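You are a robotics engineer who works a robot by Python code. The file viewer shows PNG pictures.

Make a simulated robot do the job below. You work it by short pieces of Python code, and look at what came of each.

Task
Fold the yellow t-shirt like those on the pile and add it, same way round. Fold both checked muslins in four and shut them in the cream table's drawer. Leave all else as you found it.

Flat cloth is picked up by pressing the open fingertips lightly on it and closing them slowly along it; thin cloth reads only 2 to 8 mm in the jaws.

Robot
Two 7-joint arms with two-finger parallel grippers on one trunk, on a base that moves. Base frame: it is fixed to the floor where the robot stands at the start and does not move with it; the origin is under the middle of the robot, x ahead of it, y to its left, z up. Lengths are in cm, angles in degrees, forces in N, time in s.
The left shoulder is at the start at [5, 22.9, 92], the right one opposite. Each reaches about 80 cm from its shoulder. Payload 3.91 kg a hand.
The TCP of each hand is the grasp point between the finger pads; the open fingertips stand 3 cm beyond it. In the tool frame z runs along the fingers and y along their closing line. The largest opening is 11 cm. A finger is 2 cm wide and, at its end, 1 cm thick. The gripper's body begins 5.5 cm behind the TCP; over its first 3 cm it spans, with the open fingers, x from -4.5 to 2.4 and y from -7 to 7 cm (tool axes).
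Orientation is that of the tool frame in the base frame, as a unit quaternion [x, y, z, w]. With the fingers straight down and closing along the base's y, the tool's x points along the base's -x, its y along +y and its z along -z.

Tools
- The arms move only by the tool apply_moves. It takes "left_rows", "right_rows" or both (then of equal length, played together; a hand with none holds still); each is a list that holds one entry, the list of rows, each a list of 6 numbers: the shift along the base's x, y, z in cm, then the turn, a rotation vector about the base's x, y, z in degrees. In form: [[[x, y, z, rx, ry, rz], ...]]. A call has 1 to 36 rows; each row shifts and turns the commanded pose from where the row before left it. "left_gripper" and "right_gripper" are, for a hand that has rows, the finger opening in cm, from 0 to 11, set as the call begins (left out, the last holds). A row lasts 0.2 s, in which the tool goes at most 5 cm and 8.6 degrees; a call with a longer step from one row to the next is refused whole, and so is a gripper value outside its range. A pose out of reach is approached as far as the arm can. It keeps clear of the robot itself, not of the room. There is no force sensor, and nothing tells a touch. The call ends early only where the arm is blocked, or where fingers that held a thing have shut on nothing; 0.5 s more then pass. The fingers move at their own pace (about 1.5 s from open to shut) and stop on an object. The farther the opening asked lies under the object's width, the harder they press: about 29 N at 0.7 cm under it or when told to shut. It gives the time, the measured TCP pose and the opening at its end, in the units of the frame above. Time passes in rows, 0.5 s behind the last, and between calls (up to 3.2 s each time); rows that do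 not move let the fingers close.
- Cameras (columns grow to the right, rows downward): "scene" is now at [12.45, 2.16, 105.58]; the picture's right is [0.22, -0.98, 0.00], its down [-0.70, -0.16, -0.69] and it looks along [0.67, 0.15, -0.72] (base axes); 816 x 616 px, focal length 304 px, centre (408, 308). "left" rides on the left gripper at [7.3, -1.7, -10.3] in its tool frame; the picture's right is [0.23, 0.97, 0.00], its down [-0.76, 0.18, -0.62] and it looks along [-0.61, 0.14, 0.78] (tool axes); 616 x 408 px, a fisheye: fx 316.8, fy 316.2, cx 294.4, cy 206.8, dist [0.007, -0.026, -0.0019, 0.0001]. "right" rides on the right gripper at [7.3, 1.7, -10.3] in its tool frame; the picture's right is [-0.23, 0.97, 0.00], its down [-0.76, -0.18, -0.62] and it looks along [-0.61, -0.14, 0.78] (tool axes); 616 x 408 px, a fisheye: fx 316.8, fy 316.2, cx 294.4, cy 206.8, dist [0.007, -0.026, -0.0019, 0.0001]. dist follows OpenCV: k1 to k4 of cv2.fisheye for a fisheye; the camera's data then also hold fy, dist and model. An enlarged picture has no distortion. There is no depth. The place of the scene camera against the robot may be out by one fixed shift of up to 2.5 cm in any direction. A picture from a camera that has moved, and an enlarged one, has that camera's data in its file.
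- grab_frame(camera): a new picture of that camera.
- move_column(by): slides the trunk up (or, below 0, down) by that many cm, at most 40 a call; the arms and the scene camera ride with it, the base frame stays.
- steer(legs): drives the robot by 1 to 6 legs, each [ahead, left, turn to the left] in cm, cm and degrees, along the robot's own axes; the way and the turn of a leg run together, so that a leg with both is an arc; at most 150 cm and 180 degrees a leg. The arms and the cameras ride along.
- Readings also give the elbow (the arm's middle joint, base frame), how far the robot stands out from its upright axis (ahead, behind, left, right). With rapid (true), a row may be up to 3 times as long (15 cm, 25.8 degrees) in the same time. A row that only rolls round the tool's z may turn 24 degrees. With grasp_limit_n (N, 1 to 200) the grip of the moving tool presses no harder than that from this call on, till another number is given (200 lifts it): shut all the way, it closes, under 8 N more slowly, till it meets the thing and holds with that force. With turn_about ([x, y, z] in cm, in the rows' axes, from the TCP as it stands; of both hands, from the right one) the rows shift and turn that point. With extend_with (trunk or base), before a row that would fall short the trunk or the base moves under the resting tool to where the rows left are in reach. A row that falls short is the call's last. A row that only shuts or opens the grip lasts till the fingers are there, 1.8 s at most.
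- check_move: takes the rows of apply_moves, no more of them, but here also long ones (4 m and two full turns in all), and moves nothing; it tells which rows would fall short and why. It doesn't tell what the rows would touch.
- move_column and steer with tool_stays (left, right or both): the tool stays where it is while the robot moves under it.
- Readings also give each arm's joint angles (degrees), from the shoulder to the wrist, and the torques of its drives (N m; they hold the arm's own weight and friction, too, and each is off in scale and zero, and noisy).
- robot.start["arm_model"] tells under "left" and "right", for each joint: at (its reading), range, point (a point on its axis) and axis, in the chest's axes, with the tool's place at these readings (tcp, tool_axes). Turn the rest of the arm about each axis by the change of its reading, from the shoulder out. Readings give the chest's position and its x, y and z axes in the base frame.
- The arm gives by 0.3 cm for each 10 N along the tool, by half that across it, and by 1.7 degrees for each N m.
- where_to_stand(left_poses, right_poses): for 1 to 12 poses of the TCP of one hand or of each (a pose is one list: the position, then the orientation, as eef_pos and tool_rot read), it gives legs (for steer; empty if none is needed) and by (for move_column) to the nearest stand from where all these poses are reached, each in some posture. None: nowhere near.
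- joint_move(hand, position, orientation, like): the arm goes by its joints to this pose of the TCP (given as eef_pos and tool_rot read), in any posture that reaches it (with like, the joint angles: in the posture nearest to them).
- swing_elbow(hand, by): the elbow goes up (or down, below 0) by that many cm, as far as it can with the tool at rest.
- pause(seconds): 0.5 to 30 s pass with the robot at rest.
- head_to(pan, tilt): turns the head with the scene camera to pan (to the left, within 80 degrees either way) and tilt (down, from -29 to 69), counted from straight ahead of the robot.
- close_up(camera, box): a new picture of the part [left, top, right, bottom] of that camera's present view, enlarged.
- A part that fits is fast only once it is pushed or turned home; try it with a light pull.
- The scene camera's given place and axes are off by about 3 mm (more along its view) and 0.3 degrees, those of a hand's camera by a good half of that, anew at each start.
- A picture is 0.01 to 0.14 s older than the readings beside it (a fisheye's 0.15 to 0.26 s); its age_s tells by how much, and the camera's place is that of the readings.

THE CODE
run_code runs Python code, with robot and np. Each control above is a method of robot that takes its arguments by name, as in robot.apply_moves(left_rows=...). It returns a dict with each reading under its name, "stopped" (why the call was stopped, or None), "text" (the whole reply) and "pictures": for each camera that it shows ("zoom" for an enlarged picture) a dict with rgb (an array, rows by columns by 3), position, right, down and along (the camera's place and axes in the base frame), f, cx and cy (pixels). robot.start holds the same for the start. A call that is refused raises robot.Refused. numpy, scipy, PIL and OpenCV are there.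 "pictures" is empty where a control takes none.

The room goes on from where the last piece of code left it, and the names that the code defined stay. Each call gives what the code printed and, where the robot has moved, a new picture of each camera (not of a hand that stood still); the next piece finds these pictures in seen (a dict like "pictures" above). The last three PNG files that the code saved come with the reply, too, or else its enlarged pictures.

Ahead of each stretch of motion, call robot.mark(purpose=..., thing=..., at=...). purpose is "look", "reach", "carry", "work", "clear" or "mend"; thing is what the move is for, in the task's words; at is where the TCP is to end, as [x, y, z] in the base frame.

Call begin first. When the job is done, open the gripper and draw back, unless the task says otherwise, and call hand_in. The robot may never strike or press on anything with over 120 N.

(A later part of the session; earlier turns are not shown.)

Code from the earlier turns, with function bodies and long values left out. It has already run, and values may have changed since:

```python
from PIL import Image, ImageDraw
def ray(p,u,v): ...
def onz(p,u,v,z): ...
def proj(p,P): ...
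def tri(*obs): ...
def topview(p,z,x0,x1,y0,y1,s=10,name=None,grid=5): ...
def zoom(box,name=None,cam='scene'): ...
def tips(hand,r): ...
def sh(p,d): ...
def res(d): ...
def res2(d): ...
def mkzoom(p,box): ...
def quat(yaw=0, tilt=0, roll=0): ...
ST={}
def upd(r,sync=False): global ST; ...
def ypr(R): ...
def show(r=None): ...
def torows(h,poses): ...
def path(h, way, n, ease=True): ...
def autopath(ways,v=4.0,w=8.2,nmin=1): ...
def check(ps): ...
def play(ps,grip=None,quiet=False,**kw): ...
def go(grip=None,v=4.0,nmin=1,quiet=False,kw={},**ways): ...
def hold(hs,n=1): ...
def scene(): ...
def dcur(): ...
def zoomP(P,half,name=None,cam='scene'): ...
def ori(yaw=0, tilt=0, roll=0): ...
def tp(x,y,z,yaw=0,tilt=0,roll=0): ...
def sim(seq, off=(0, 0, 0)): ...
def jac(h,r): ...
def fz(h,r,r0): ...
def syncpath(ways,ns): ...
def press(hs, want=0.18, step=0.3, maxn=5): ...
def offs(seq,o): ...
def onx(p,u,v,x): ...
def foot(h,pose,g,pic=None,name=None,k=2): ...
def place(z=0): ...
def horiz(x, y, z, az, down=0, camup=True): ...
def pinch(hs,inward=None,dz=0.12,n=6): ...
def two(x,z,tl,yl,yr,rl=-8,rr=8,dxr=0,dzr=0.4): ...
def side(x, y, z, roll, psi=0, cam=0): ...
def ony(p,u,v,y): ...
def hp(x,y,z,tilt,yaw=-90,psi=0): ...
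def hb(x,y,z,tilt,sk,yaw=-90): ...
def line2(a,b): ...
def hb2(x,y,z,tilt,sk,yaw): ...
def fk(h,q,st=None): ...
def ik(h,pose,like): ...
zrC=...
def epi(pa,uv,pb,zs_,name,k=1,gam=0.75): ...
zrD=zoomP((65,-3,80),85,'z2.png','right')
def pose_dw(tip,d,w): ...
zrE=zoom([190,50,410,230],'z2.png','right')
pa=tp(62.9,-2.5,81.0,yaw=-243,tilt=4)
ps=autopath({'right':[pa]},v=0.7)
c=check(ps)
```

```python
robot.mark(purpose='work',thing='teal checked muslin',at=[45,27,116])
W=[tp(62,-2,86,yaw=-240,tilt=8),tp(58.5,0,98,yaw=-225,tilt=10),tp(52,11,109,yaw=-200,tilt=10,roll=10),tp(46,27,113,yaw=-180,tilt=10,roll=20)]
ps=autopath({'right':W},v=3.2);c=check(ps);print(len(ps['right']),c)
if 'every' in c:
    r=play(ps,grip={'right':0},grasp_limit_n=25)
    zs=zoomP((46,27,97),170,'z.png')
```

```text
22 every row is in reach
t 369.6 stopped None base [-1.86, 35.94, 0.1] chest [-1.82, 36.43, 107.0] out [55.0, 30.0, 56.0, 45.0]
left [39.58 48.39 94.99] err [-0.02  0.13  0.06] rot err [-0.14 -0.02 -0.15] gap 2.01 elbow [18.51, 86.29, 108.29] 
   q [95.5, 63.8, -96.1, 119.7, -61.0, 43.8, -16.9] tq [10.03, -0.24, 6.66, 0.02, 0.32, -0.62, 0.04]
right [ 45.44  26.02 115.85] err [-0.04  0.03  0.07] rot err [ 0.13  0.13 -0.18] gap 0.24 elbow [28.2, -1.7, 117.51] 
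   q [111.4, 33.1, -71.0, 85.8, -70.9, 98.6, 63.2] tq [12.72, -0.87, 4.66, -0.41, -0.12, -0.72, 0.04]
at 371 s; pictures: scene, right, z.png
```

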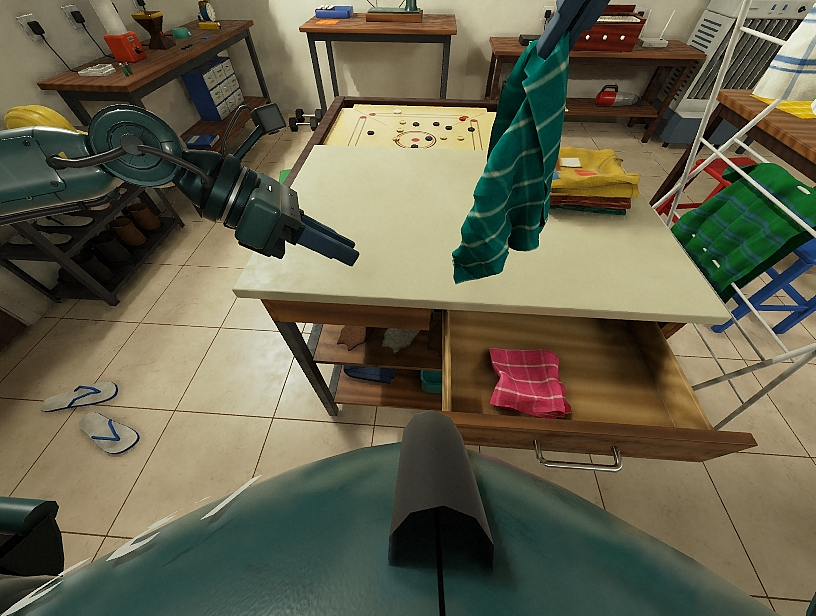

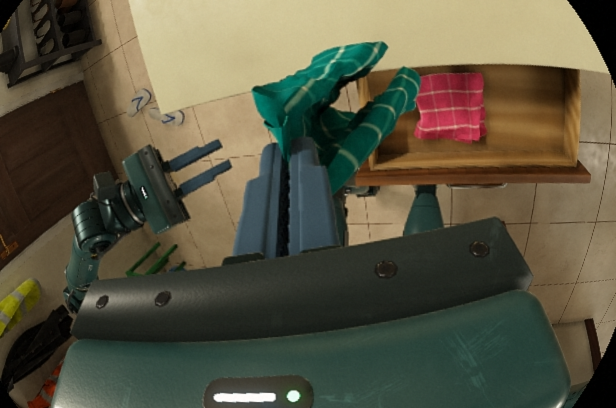

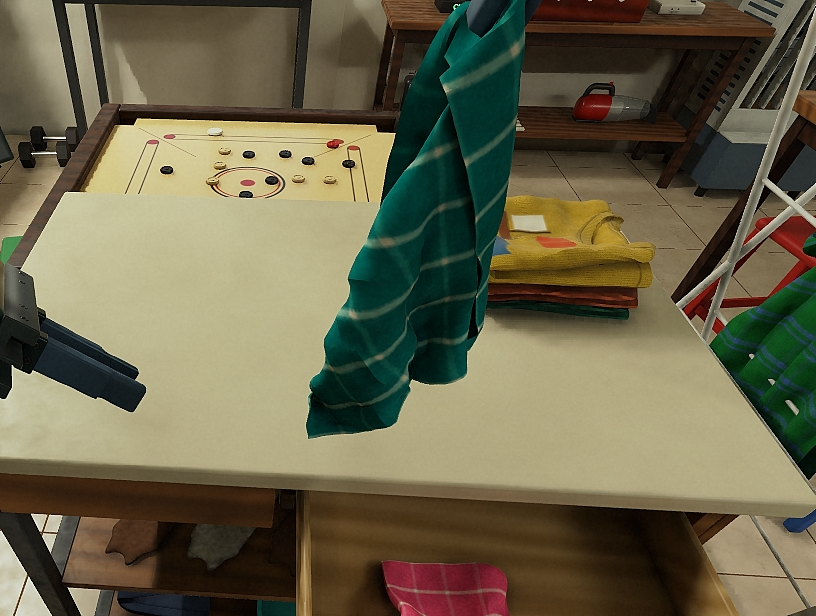

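```python
def zsave(z_,n,gam=0.7,k=1.0):
    I=Image.fromarray((255*(z_['rgb']/255.)**gam).astype('uint8'))
    if k!=1: I=I.resize((int(I.width*k),int(I.height*k)),Image.BICUBIC)
    I.save(n)
zsA=sh(zoom([410,150,600,295]),dcur());zsave(zsA,'z.png')
zsB=sh(zoom([440,0,640,150]),dcur());zsave(zsB,'z2.png')
zrG=zoom([235,20,435,220],None,'right');zsave(zrG,'z3.png')
```

```text
at 374 s; pictures: z.png, z2.png, z3.png
```

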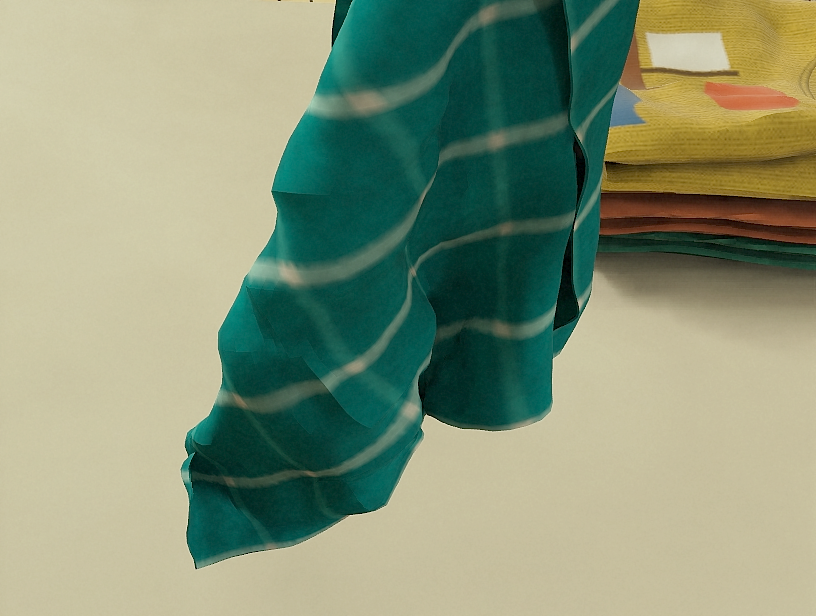

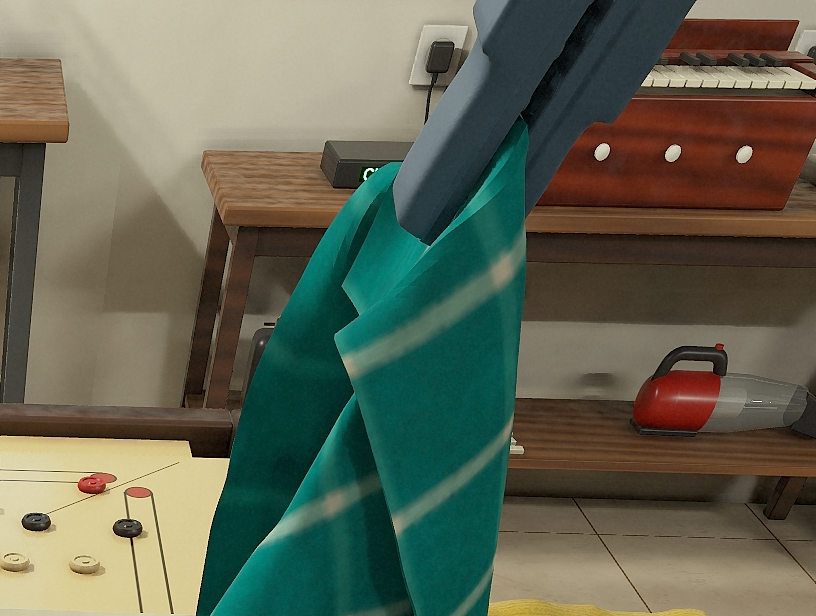

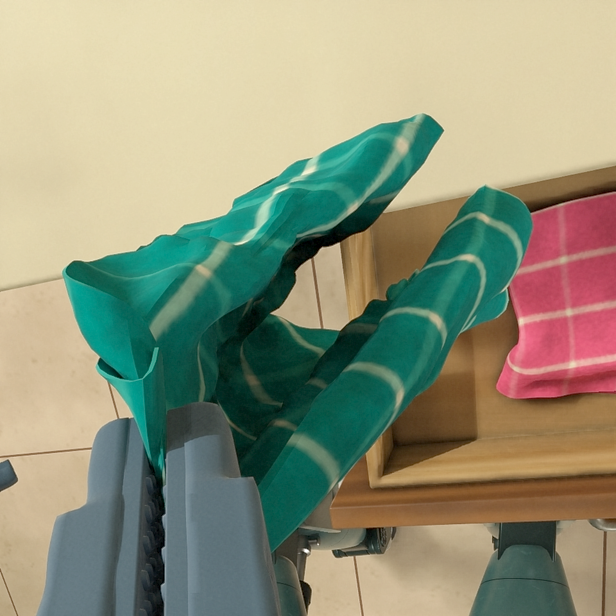

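```python
for x in (40,42,44,46,48): print(x,onx(zsA,197,568,x).round(1),np.linalg.norm(onx(zsA,197,568,x)-[46,27,113]).round(1))
print('lobe',tri((zrG,430,120),(zsA,560,345)),tri((zrG,490,190),(zsA,560,345)))
Lp=horiz(43.5,39.5,89.5,-85,0,True);print(Lp[1].as_matrix().round(2))
ps=autopath({'left':[Lp],'right':[tp(46,27,119,yaw=-180,tilt=12,roll=22)]},v=2.5);print(len(ps['left']),check(ps))
```

```text
40 [40.  32.4 88.9] 25.5
42 [42.  32.1 86.7] 27.1
44 [44.  31.8 84.6] 28.9
46 [46.  31.5 82.4] 30.9
48 [48.  31.2 80.3] 33.0
lobe (array([48.8 , 22.47, 92.7 ]), [2.23, 2.23]) (array([46.9 , 21.79, 93.41]), [0.83, 0.83])
[[ 0.   -1.    0.09]
 [ 0.   -0.09 -1.  ]
 [ 1.    0.   -0.  ]]
7 every row is in reach
at 374 s; pictures: scene
```

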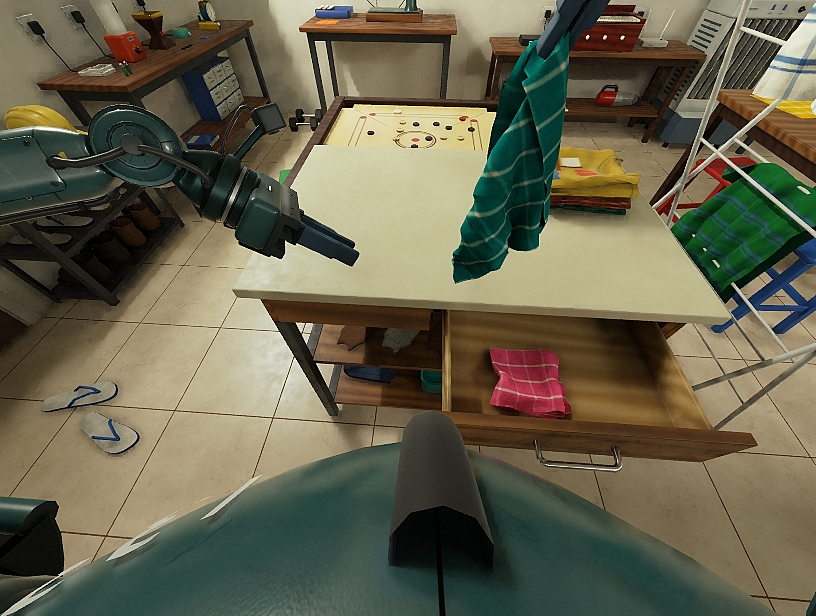

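```python
robot.mark(purpose='reach',thing='teal checked muslin',at=[44,42.5,90.5])
Lp=horiz(44,39.5,90.5,-85,0,True)
ps=autopath({'left':[Lp],'right':[tp(46,27,119,yaw=-180,tilt=12,roll=22)]},v=2.0)
r=play(ps,grip={'left':4.5})
zsA=zoomP((45,30,94),60,None);zsave(zsA,'z.png')
zlA=zoom([170,0,430,240],None,'left');zsave(zlA,'z2.png')
```

```text
t 376.0 stopped None base [-1.86, 35.94, 0.1] chest [-1.81, 36.44, 107.14] out [55.0, 30.0, 52.0, 44.0]
left [43.72 42.6  90.58] err [-0.02  0.11  0.08] rot err [ 0.01 -0.23 -0.07] gap 4.52 elbow [19.9, 81.61, 93.41] 
   q [48.5, 48.9, -65.1, 99.6, -22.6, 39.8, -95.8] tq [12.04, 3.39, 6.24, 3.24, 0.54, -0.04, 0.13]
right [ 45.39  25.91 121.79] err [0.01 0.01 0.07] rot err [-0.31  0.33 -0.09] gap 0.24 elbow [27.8, -0.1, 120.4] 
   q [116.9, 29.8, -68.9, 77.3, -69.7, 102.7, 61.7] tq [13.2, -0.92, 4.02, 0.2, -0.11, -0.6, 0.05]
at 376 s; pictures: scene, right, left, z.png, z2.png
```

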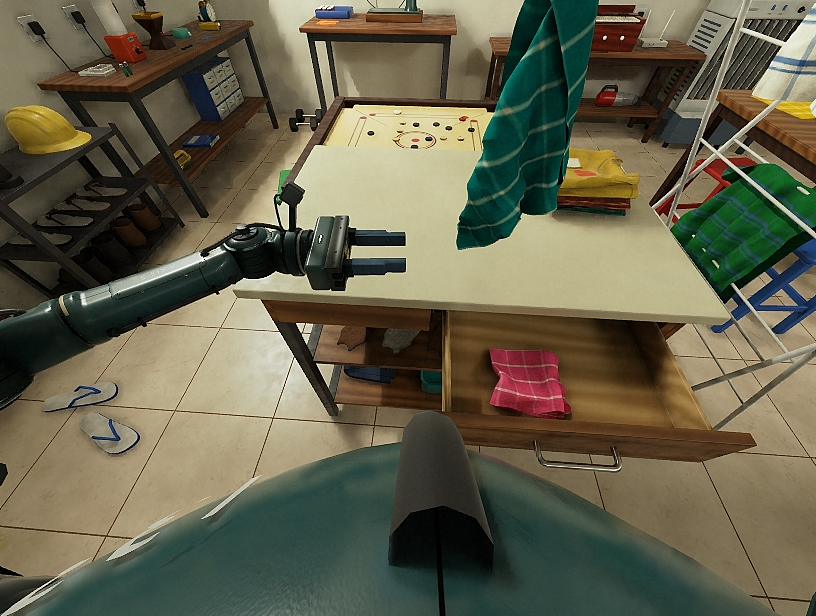

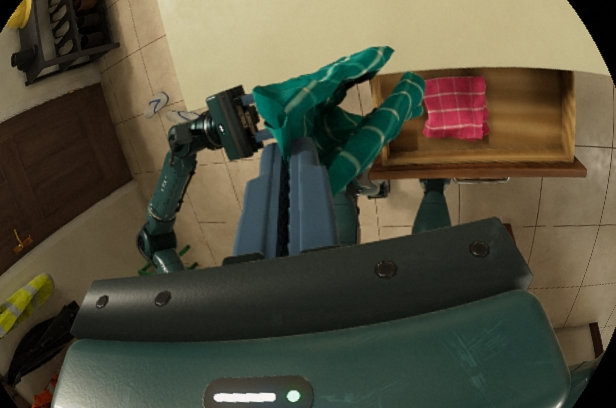

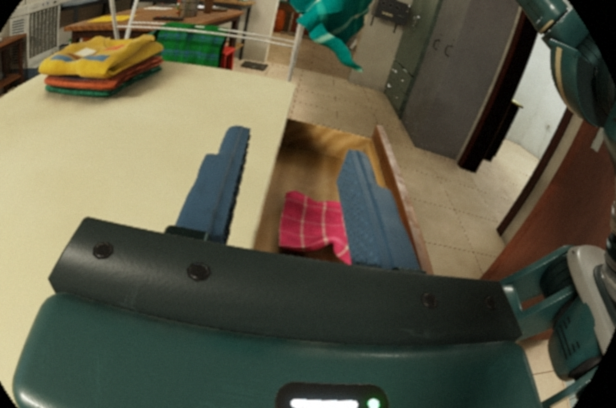

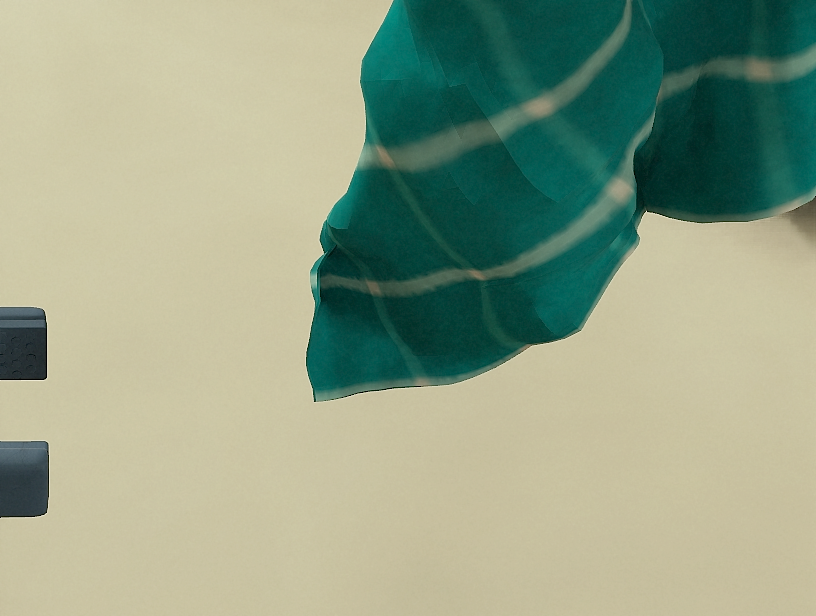

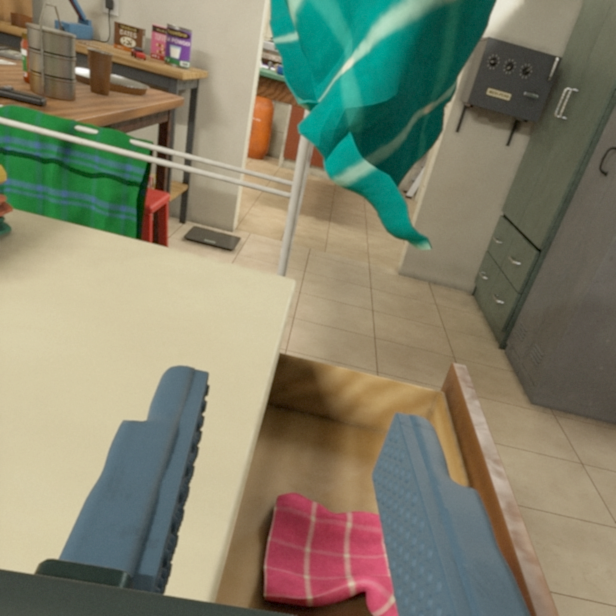

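```python
zlB=zoom([280,0,390,90],None,'left');zsave(zlB,'z2.png',k=1.5)
print('C',tri((zsA,315,402),(zlA,431,248)))
print('hem stripe',tri((zsA,314,280),(zlA,350,172)))
```

```text
C (array([40.91, 32.76, 94.13]), [0.09, 0.09])
hem stripe (array([43.95, 32.86, 95.53]), [0.08, 0.08])
at 376 s; pictures: z2.png
```

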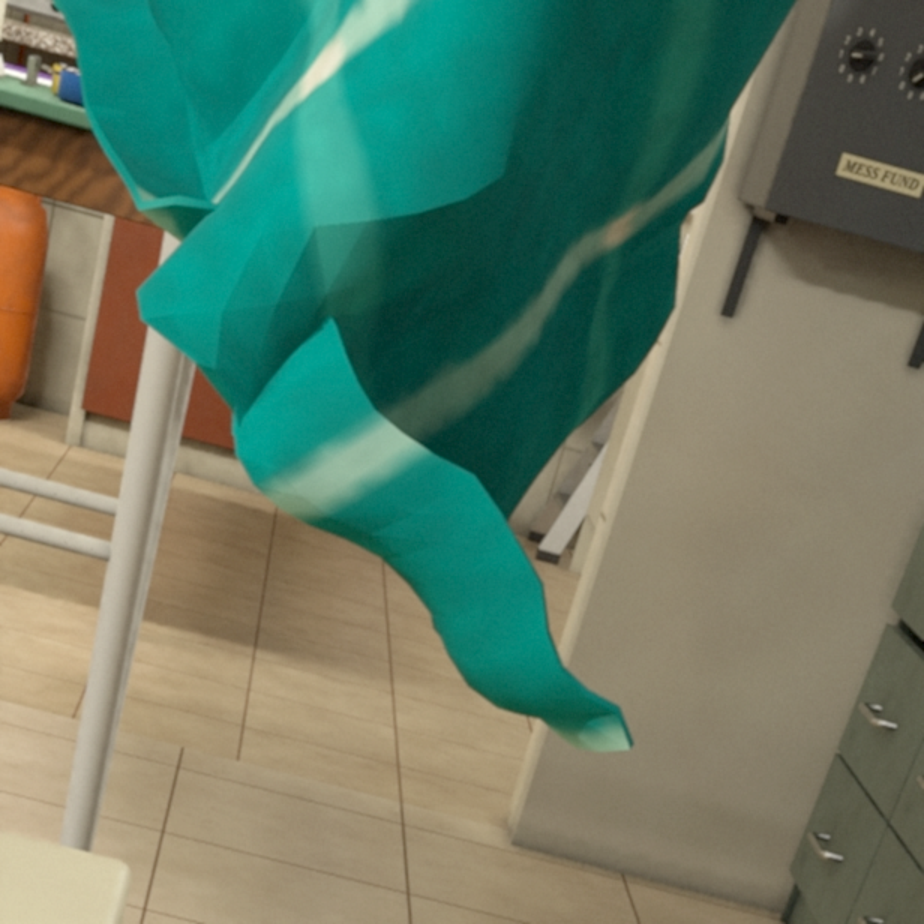

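```python
print('C',tri((zsA,315,402),(zlB,633/1.5,745/1.5)))
print('cross2',tri((zsA,477,275),(zlB,620/1.5,232/1.5)),'hem st',tri((zsA,320,280),(zlB,405/1.5,432/1.5)),'hem mid',tri((zsA,307,360),(zlB,545/1.5,590/1.5)),'hem f2',tri((zsA,528,345),(zlB,585/1.5,420/1.5)))
def fingers(pose,g,pic,name,k=1,gam=0.7,L=4):
    P,R=pose;M=R.as_matrix()
    I=Image.fromarray((255*(pic['rgb']/255.)**gam).astype('uint8'));I=I.resize((I.width*k,I.height*k),Image.BICUBIC);D=ImageDraw.Draw(I)
    for s,col in((1,(255,0,0)),(-1,(0,0,255))):
        pts=[tuple(k*proj(pic,P+M@np.array([x,s*g/2,z_]))) for x,z_ in [(1,3-L),(1,3),(-1,3),(-1,3-L)]]
        D.line(pts,fill=col,width=2)
        pts=[tuple(k*proj(pic,P+M@np.array([x,s*(g/2+t),3]))) for x,t in [(1,0),(1,1),(-1,1),(-1,0)]]
        D.line(pts,fill=col,width=1)
    I.save(name)
pc=pose_dw((41.9,30.0,95.0),(0.05,-1,0),(-0.68,0,0.73))
print(pc[1].as_matrix().round(2))
fingers(pc,4.0,zsA,'f.png');fingers(pc,4.0,zlA,'f2.png')
```

```text
C (array([40.89, 32.76, 94.15]), [0.1, 0.1])
cross2 (array([41.88, 29.35, 97.41]), [0.08, 0.08]) hem st (array([43.45, 32.78, 95.88]), [0.1, 0.1]) hem mid (array([41.88, 32.96, 94.93]), [0.13, 0.13]) hem f2 (array([41.47, 27.83, 95.84]), [0.02, 0.02])
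[[ 0.73 -0.68  0.03]
 [ 0.04  0.   -1.  ]
 [ 0.68  0.73  0.02]]
at 376 s; pictures: f.png, f2.png
```

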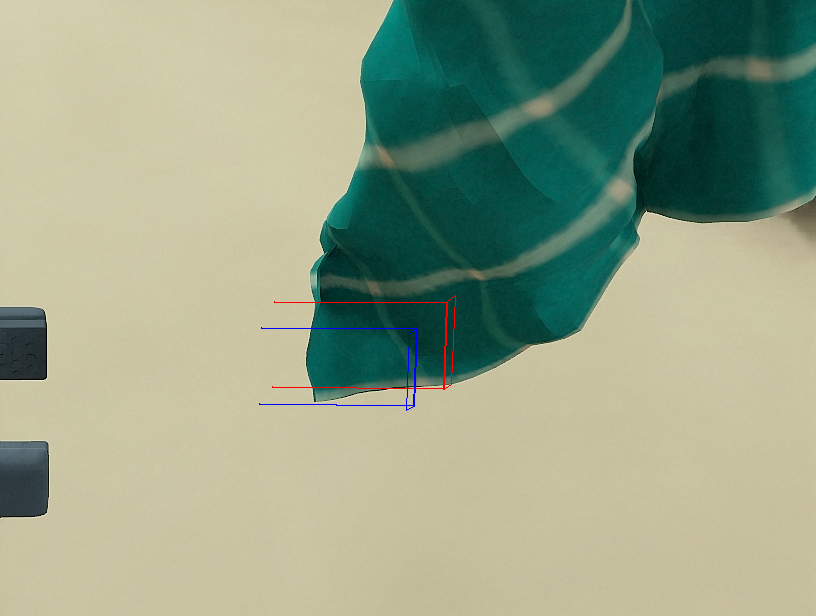

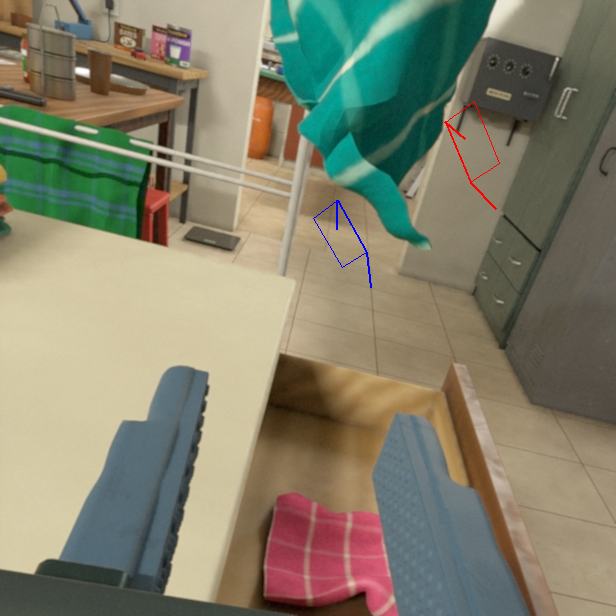

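```python
pc=pose_dw((41.9,30.1,95.05),(0.05,-1,0),(-0.70,0,0.71))
d_=pc[1].as_matrix()[:,2]
ps=syncpath({'left':[(pc[0]-5*d_,pc[1]),pc]},[6,4]);c=check(ps);print(c)
robot.mark(purpose='reach',thing='teal checked muslin',at=[41.8,33.1,95])
if 'every' in c:
    r=play(ps)
    zsA2=zoomP((42,31,96),45,None);zsave(zsA2,'z.png')
    zlA2=zoom([190,20,430,260],None,'left');zsave(zlA2,'z2.png')
```

```text
every row is in reach
t 378.4 stopped None base [-1.86, 35.94, 0.1] chest [-1.81, 36.45, 107.1] out [55.0, 30.0, 48.0, 44.0]
left [41.78 33.18 95.03] err [-0.04  0.08  0.05] rot err [ 0.15  0.03 -0.05] gap 4.52 elbow [25.71, 77.79, 96.4] 
   q [63.9, 39.9, -79.9, 103.7, -13.7, 26.6, -51.9] tq [12.95, 1.17, 6.78, 2.53, 0.51, 0.03, 0.01]
right [ 45.38  25.93 121.78] err [0.   0.03 0.06] rot err [-0.32  0.2  -0.  ] gap 0.24 elbow [27.8, -0.1, 120.4] 
   q [117.0, 29.7, -68.9, 77.3, -69.7, 102.7, 61.7] tq [12.42, 0.03, 3.92, -0.21, -0.14, -0.67, 0.12]
at 379 s; pictures: scene, left, z.png, z2.png
```

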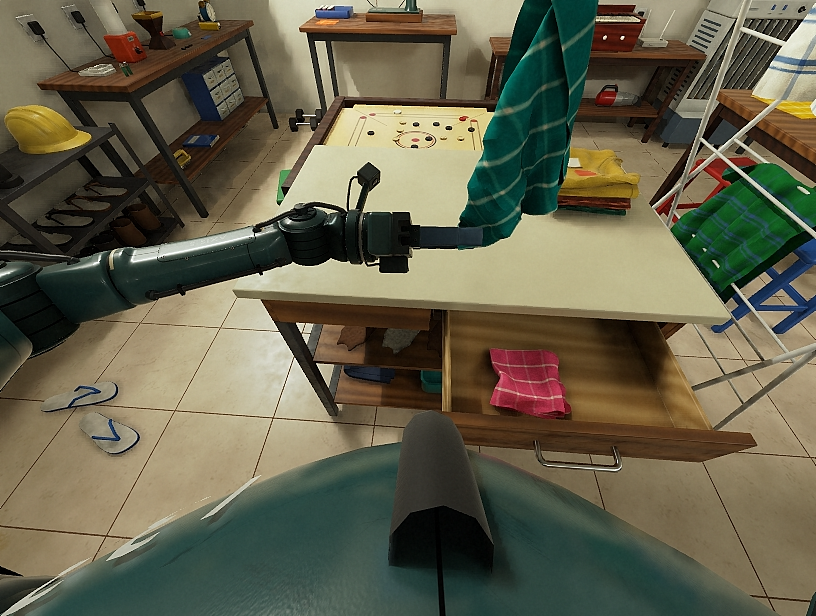

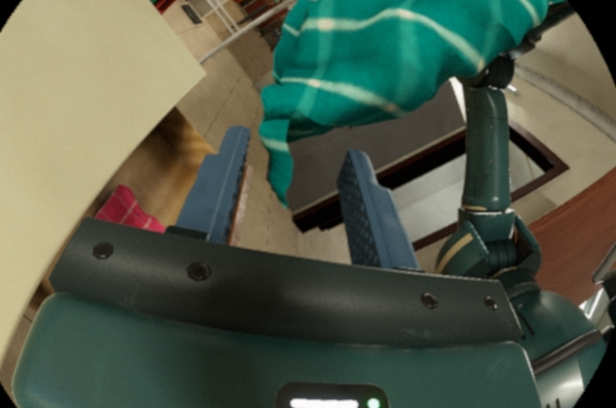

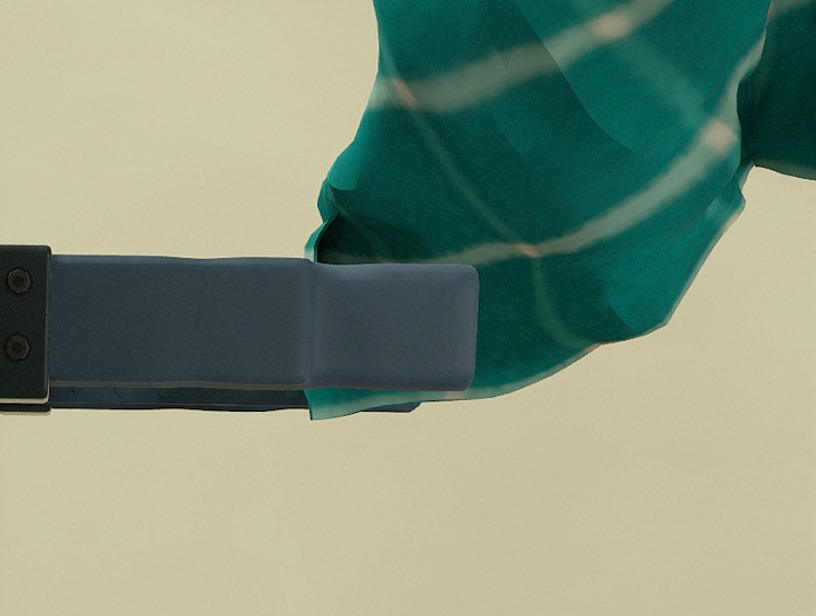

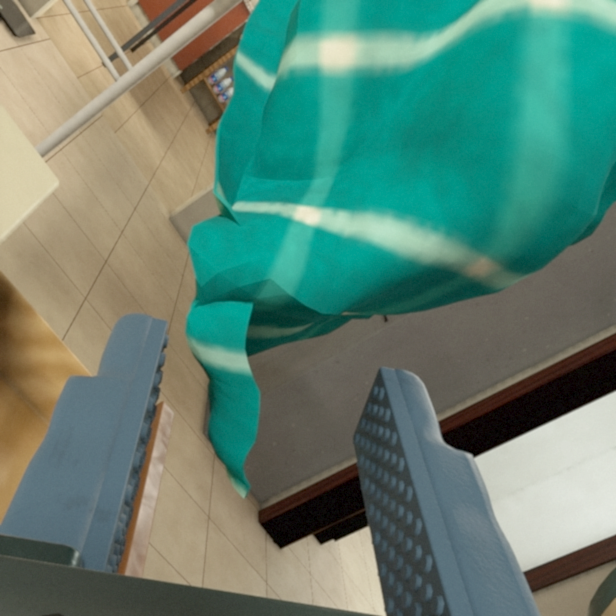

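```python
r=play(hold(['left'],1),grip={'left':0},grasp_limit_n=20)
zsA2=zoomP((42,31,96),45,None);zsave(zsA2,'z.png')
zlA2=zoom([190,20,430,260],None,'left');zsave(zlA2,'z2.png')
```

```text
t 380.3 stopped None base [-1.86, 35.94, 0.1] chest [-1.8, 36.44, 107.09] out [55.0, 30.0, 48.0, 44.0]
left [41.8  33.2  95.02] err [-0.02  0.1   0.04] rot err [ 0.13 -0.05  0.03] gap 0.17 elbow [25.71, 77.79, 96.4] 
   q [64.0, 39.9, -79.9, 103.7, -13.7, 26.6, -51.9] tq [12.59, 0.65, 6.85, 2.41, 0.4, 0.06, 0.03]
right [ 45.38  25.93 121.77] err [0.   0.03 0.05] rot err [-0.31  0.33 -0.09] gap 0.24 elbow [27.8, -0.1, 120.4] 
   q [117.0, 29.7, -68.9, 77.3, -69.7, 102.7, 61.7] tq [12.81, -0.2, 4.06, -0.11, -0.15, -0.65, 0.09]
at 381 s; pictures: scene, left, z.png, z2.png
```

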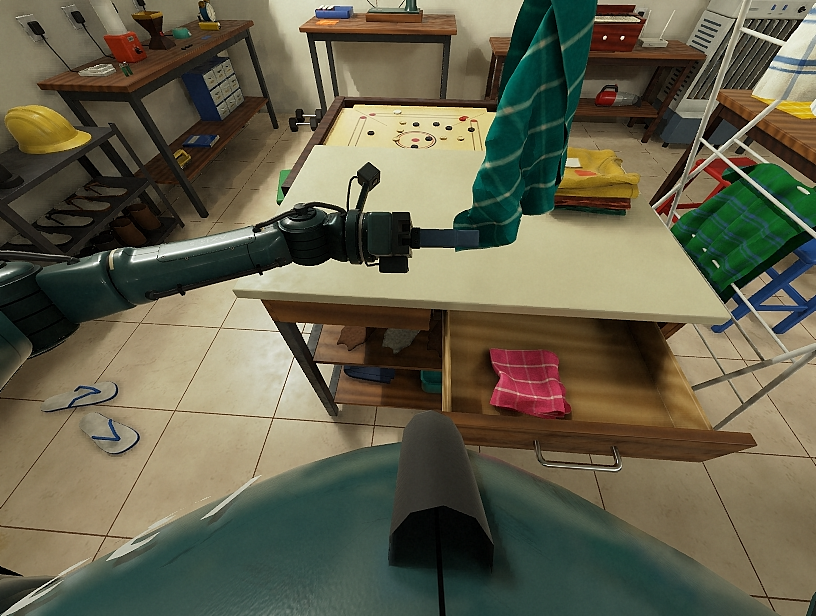

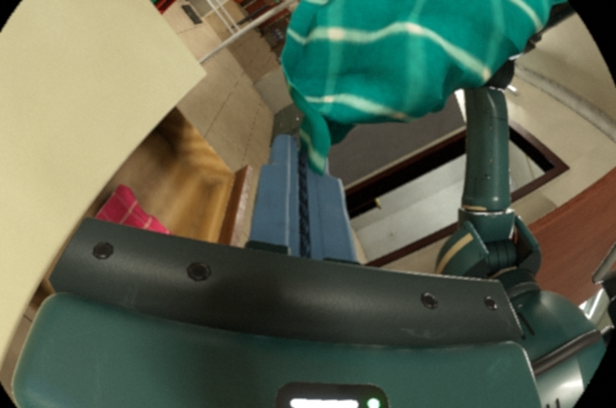

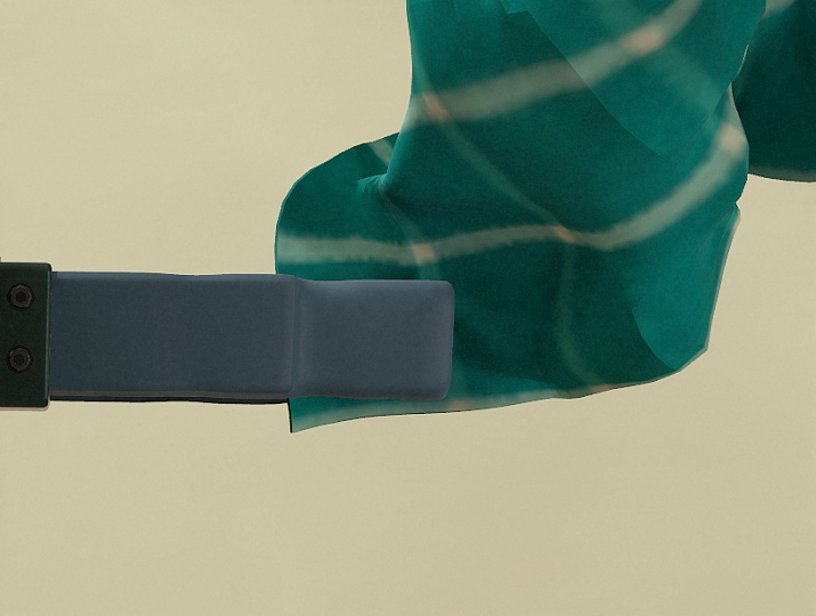

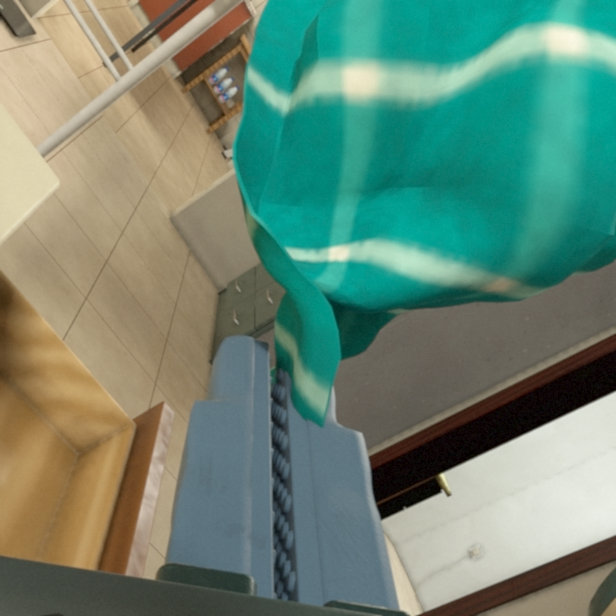

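```python
L=[side(43,37,100,-55,0,115),tp(44,43,111.5,yaw=90,roll=-8)]
Rr=[tp(46,23,114,yaw=-140,tilt=8,roll=28),tp(45,28,98,yaw=-95,tilt=0,roll=55)]
ps=syncpath({'left':L,'right':Rr},[7,9]);c=check(ps);print(c)
print([round(float(np.linalg.norm((a[0]+3*a[1].as_matrix()[:,2])-(b[0]+3*b[1].as_matrix()[:,2]))),1) for a,b in zip(ps['left'],ps['right'])])
print(max(np.linalg.norm(np.array(torows(h,ps[h]))[:,3:],axis=1).max() for h in ps))
robot.mark(purpose='work',thing='teal checked muslin',at=[44,43.4,114.5])
if 'every' in c:
    r=play(ps)
    zs=zoomP((44,36,96),170,None);zsave(zs,'z.png')
```

```text
every row is in reach
[24.0, 23.5, 22.9, 22.3, 21.6, 20.9, 20.0, 19.1, 18.1, 17.3, 16.6, 16.2, 16.3, 17.0, 18.3, 20.2]
5.975585433112518
t 385.0 stopped None base [-1.86, 35.94, 0.1] chest [-1.8, 36.44, 107.18] out [52.0, 30.0, 39.0, 52.0]
left [ 43.94  43.49 114.49] err [-0.06  0.07  0.02] rot err [-0.03  0.41  0.05] gap 0.17 elbow [25.11, 68.71, 127.1] 
   q [133.2, 20.8, -107.0, 76.8, -46.0, 93.3, -36.4] tq [12.34, 0.96, 5.06, -3.4, -0.04, -0.21, 0.07]
right [44.96 25.53 99.78] err [-0.04 -0.01  0.06] rot err [-0.32 -0.01 -0.21] gap 0.24 elbow [23.79, -8.61, 100.11] 
   q [67.7, 48.7, -53.1, 100.9, -64.3, 70.7, -38.4] tq [12.68, 1.93, 5.37, 2.5, 0.42, -0.77, 0.1]
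at 386 s; pictures: scene, right, left, z.png
```

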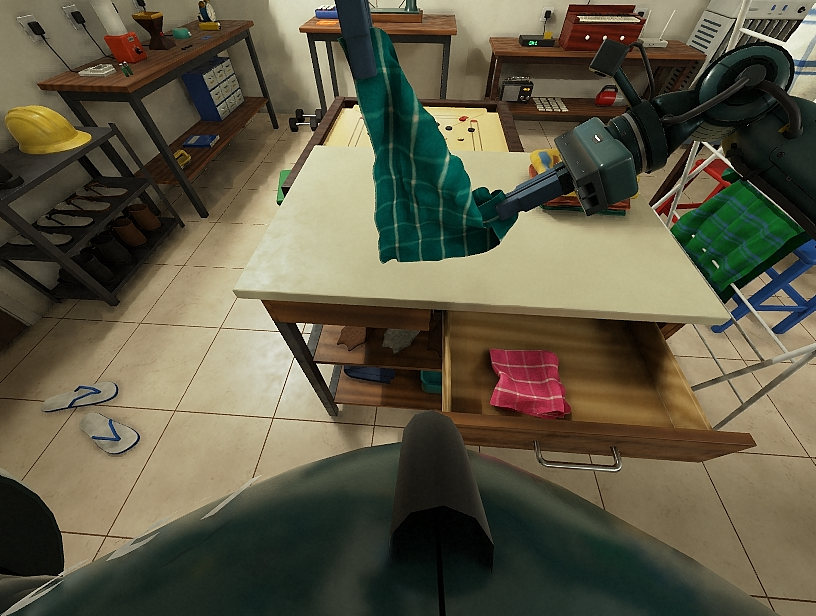

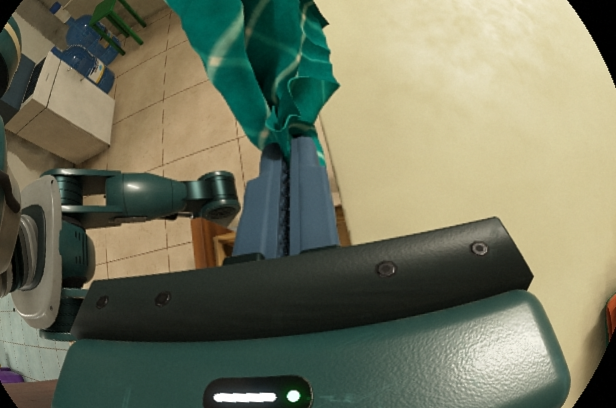

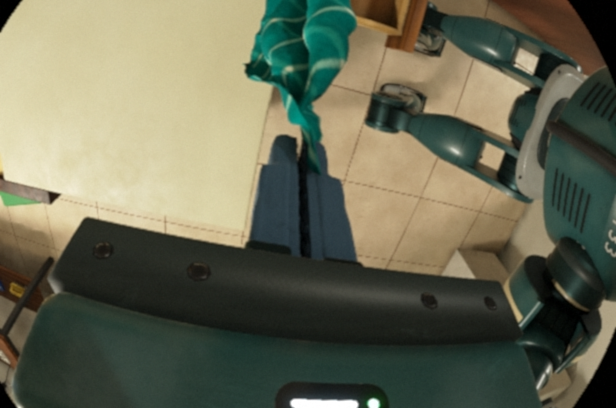

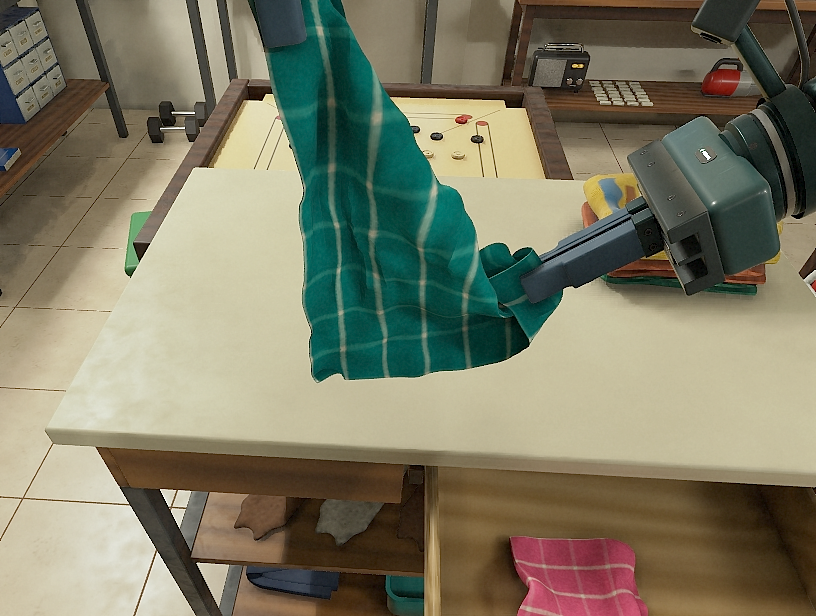

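```python
robot.mark(purpose='reach',thing='teal checked muslin',at=[44.5,25,91])
Rr=[tp(45,28,98,yaw=-95,tilt=0,roll=55),tp(45,26.5,97.5,yaw=-93,tilt=0,roll=62),horiz(44.5,27.5,91,88,0,True)]
ps=syncpath({'right':Rr},[2,2,5]);c=check(ps);print(c)
if 'every' in c:
    r=play(ps,grip={'right':4.5})
    print(ST['clock'])
```

```text
every row is in reach
t 389.1 stopped None base [-1.86, 35.94, 0.1] chest [-1.81, 36.46, 107.06] out [51.0, 30.0, 39.0, 52.0]
left [ 43.94  43.41 114.48] err [-0.06 -0.01  0.01] rot err [-0.03  0.41  0.05] gap 0.17 elbow [25.11, 68.59, 127.0] 
   q [133.2, 20.7, -106.9, 76.5, -45.9, 93.4, -36.4] tq [12.82, 0.03, 5.0, -3.17, 0.01, -0.18, 0.04]
right [44.42 24.53 91.07] err [0.02 0.03 0.07] rot err [ 0.12  0.11 -0.06] gap 4.52 elbow [16.9, -7.91, 89.09] 
   q [33.0, 46.1, -38.4, 94.8, -38.6, 58.4, -83.3] tq [10.59, 4.95, 4.01, 4.95, 0.68, -0.15, 0.15]
389.1
at 389 s; pictures: scene, right
```

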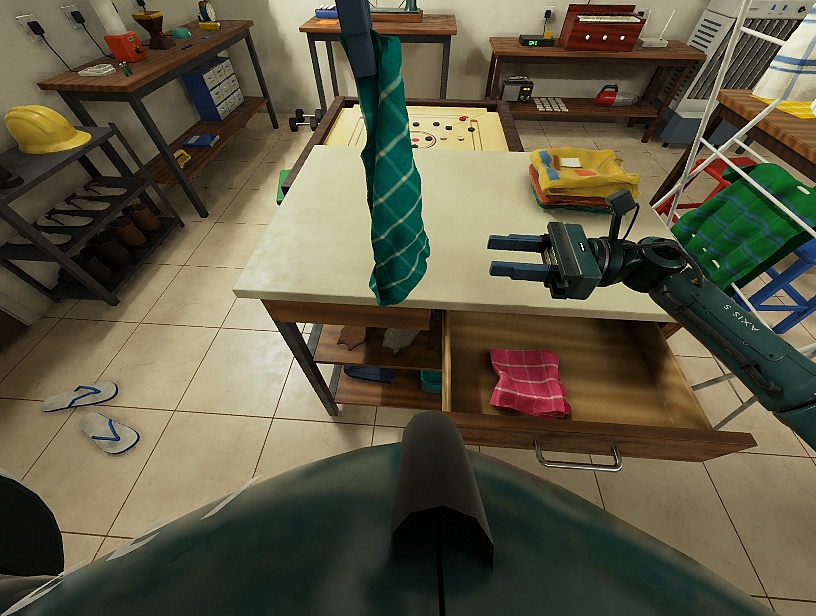

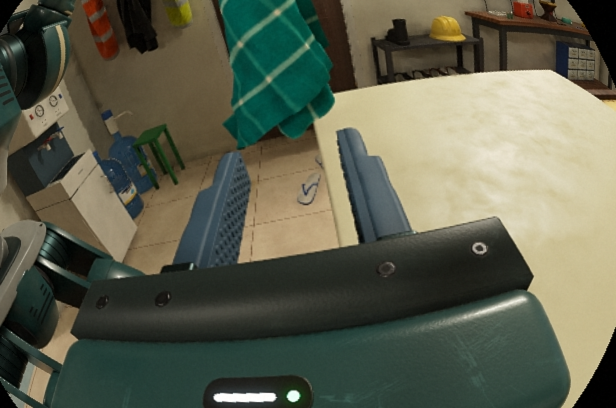

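```python
zsA=sh(zoom([300,160,500,311]),dcur());zsave(zsA,'z.png',0.65)
zrA=zoom([200,0,360,160],None,'right');zsave(zrA,'z2.png',0.65,1.3)
zlA=zoom([200,0,400,200],None,'left');zsave(zlA,'z3.png',0.65,1.3)
```

```text
at 391 s; pictures: z.png, z2.png, z3.png
```

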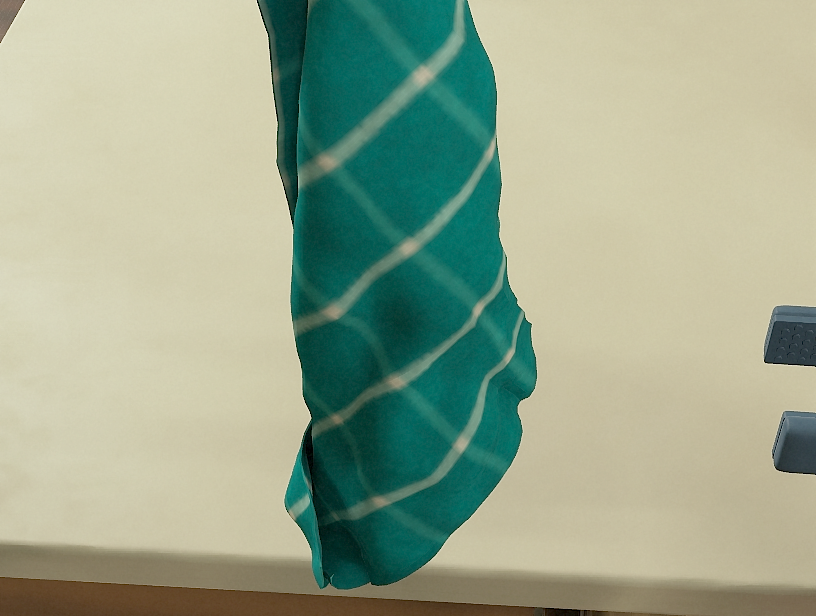

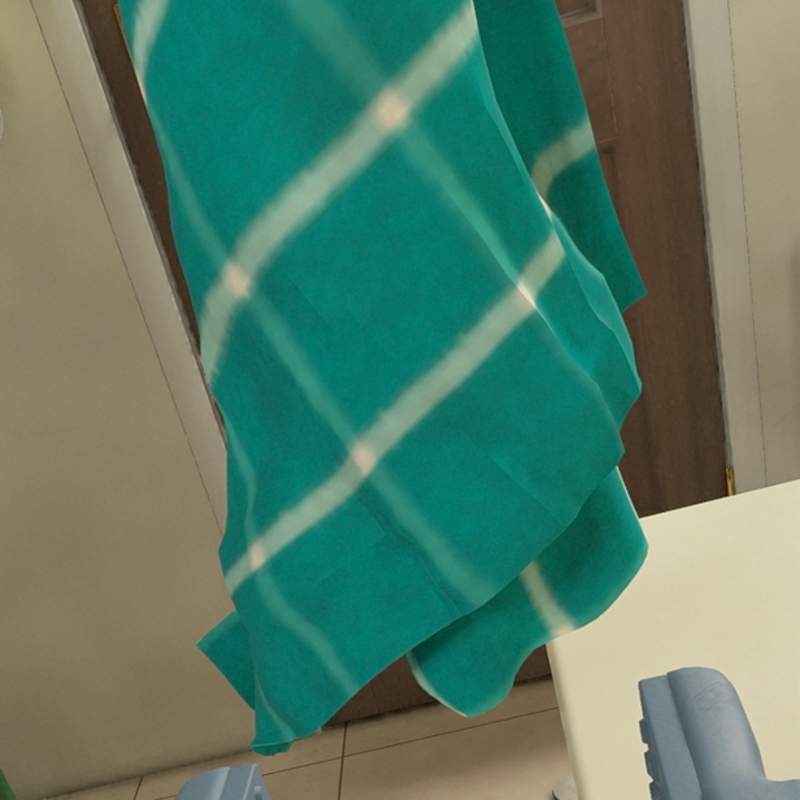

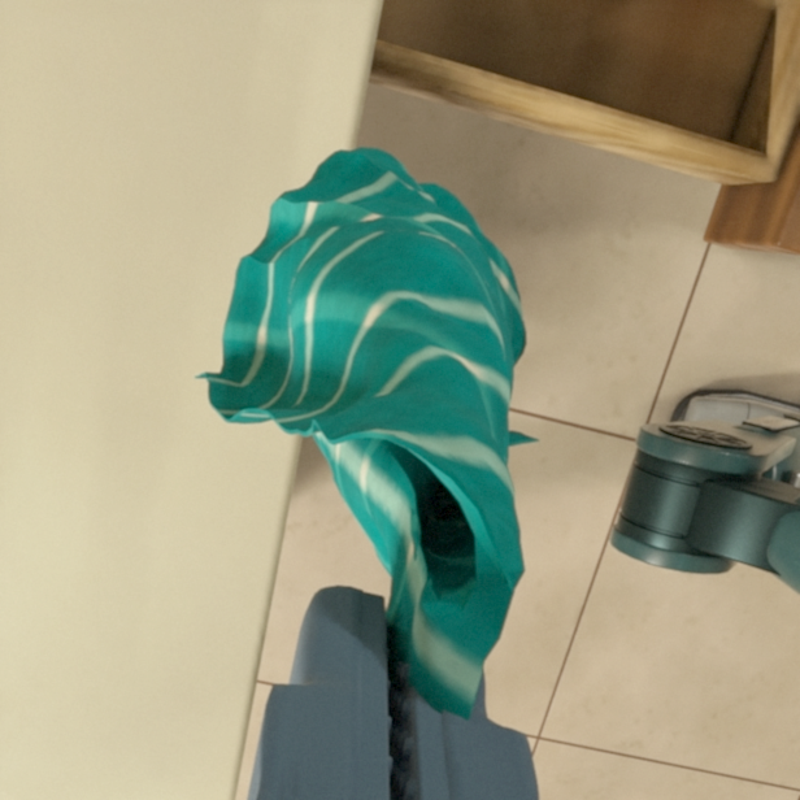

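```python
print('B',tri((zrA,645/1.3,293/1.3),(zlA,197/1.3,377/1.3)))
print('hem st1',tri((zrA,590/1.3,135/1.3),(zlA,222/1.3,413/1.3)),tri((zrA,590/1.3,135/1.3),(zlA,213/1.3,381/1.3)))
print('A',tri((zrA,197/1.3,643/1.3),(zlA,538/1.3,438/1.3)))
print('bulge',tri((zrA,640/1.3,395/1.3),(zlA,275/1.3,197/1.3)))
zlA2=zoom([235,60,305,130],None,'left');zsave(zlA2,'z3.png',0.65,1.3)
zrA2=zoom([290,0,350,90],None,'right');zsave(zrA2,'z2.png',0.65,1.3)
```

```text
B (array([48.93, 42.45, 92.91]), [0.26, 0.26])
hem st1 (array([48.1 , 42.77, 95.77]), [0.48, 0.48]) (array([48.24, 42.02, 95.84]), [0.27, 0.27])
A (array([37.4 , 42.55, 88.12]), [0.23, 0.23])
bulge (array([47.76, 37.43, 92.3 ]), [0.5, 0.5])
at 391 s; pictures: z3.png, z2.png
```

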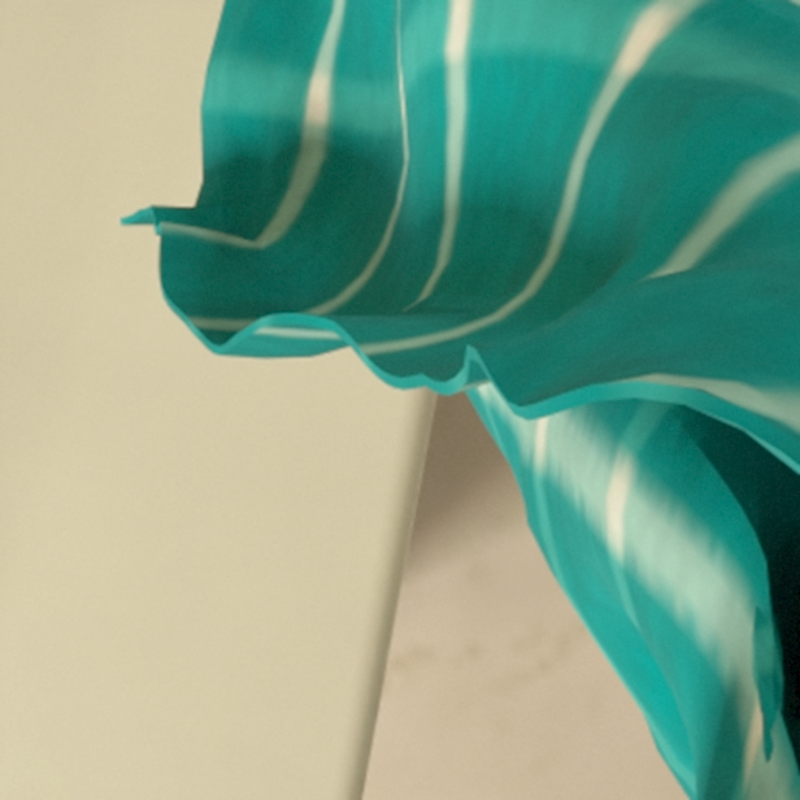

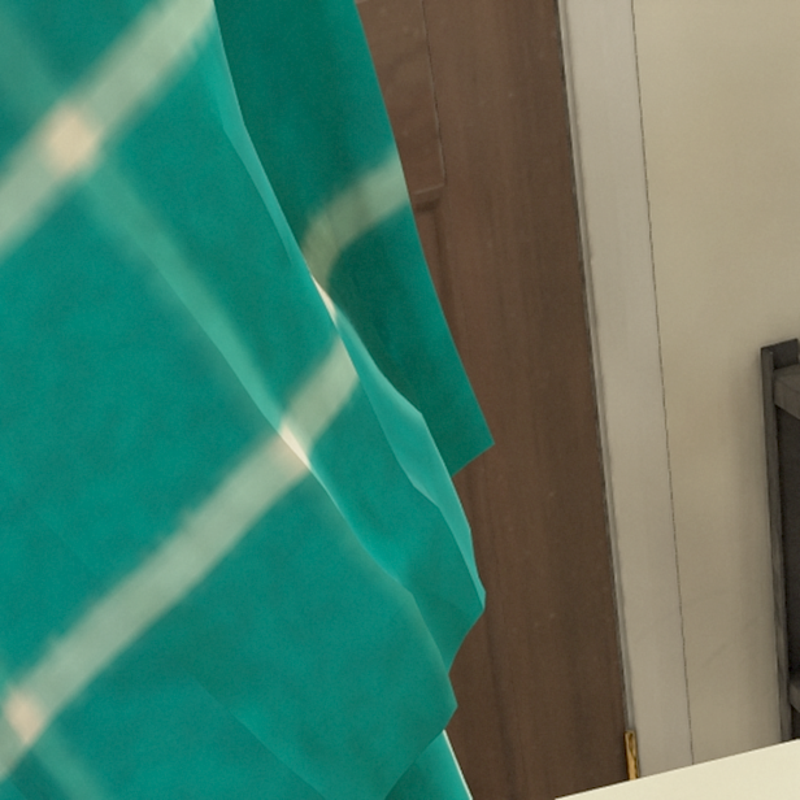

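```python
robot.mark(purpose='reach',thing='teal checked muslin',at=[37.5,31.4,94.3])
n=14
s=np.arange(1,n+1)/n;s=0.5*s+0.5*(0.5-0.5*np.cos(np.pi*s))
L=[tp(44,43,111.5,yaw=90+175*a,roll=-8) for a in s]
ps={'left':L,'right':path('right',[horiz(35.5,35,94.3,62,0,True)],n)}
ps2={'left':L,'right':ps['right']}
print(check(ps))
for x in (44,):
    print(sim([{'right':horiz(35.5,35,94.3,62,0,True)},{'right':horiz(41,45.5,94.3,62,0,True)}]))
```

```text
every row is in reach
every row is in reach
at 391 s; pictures: scene, right
```

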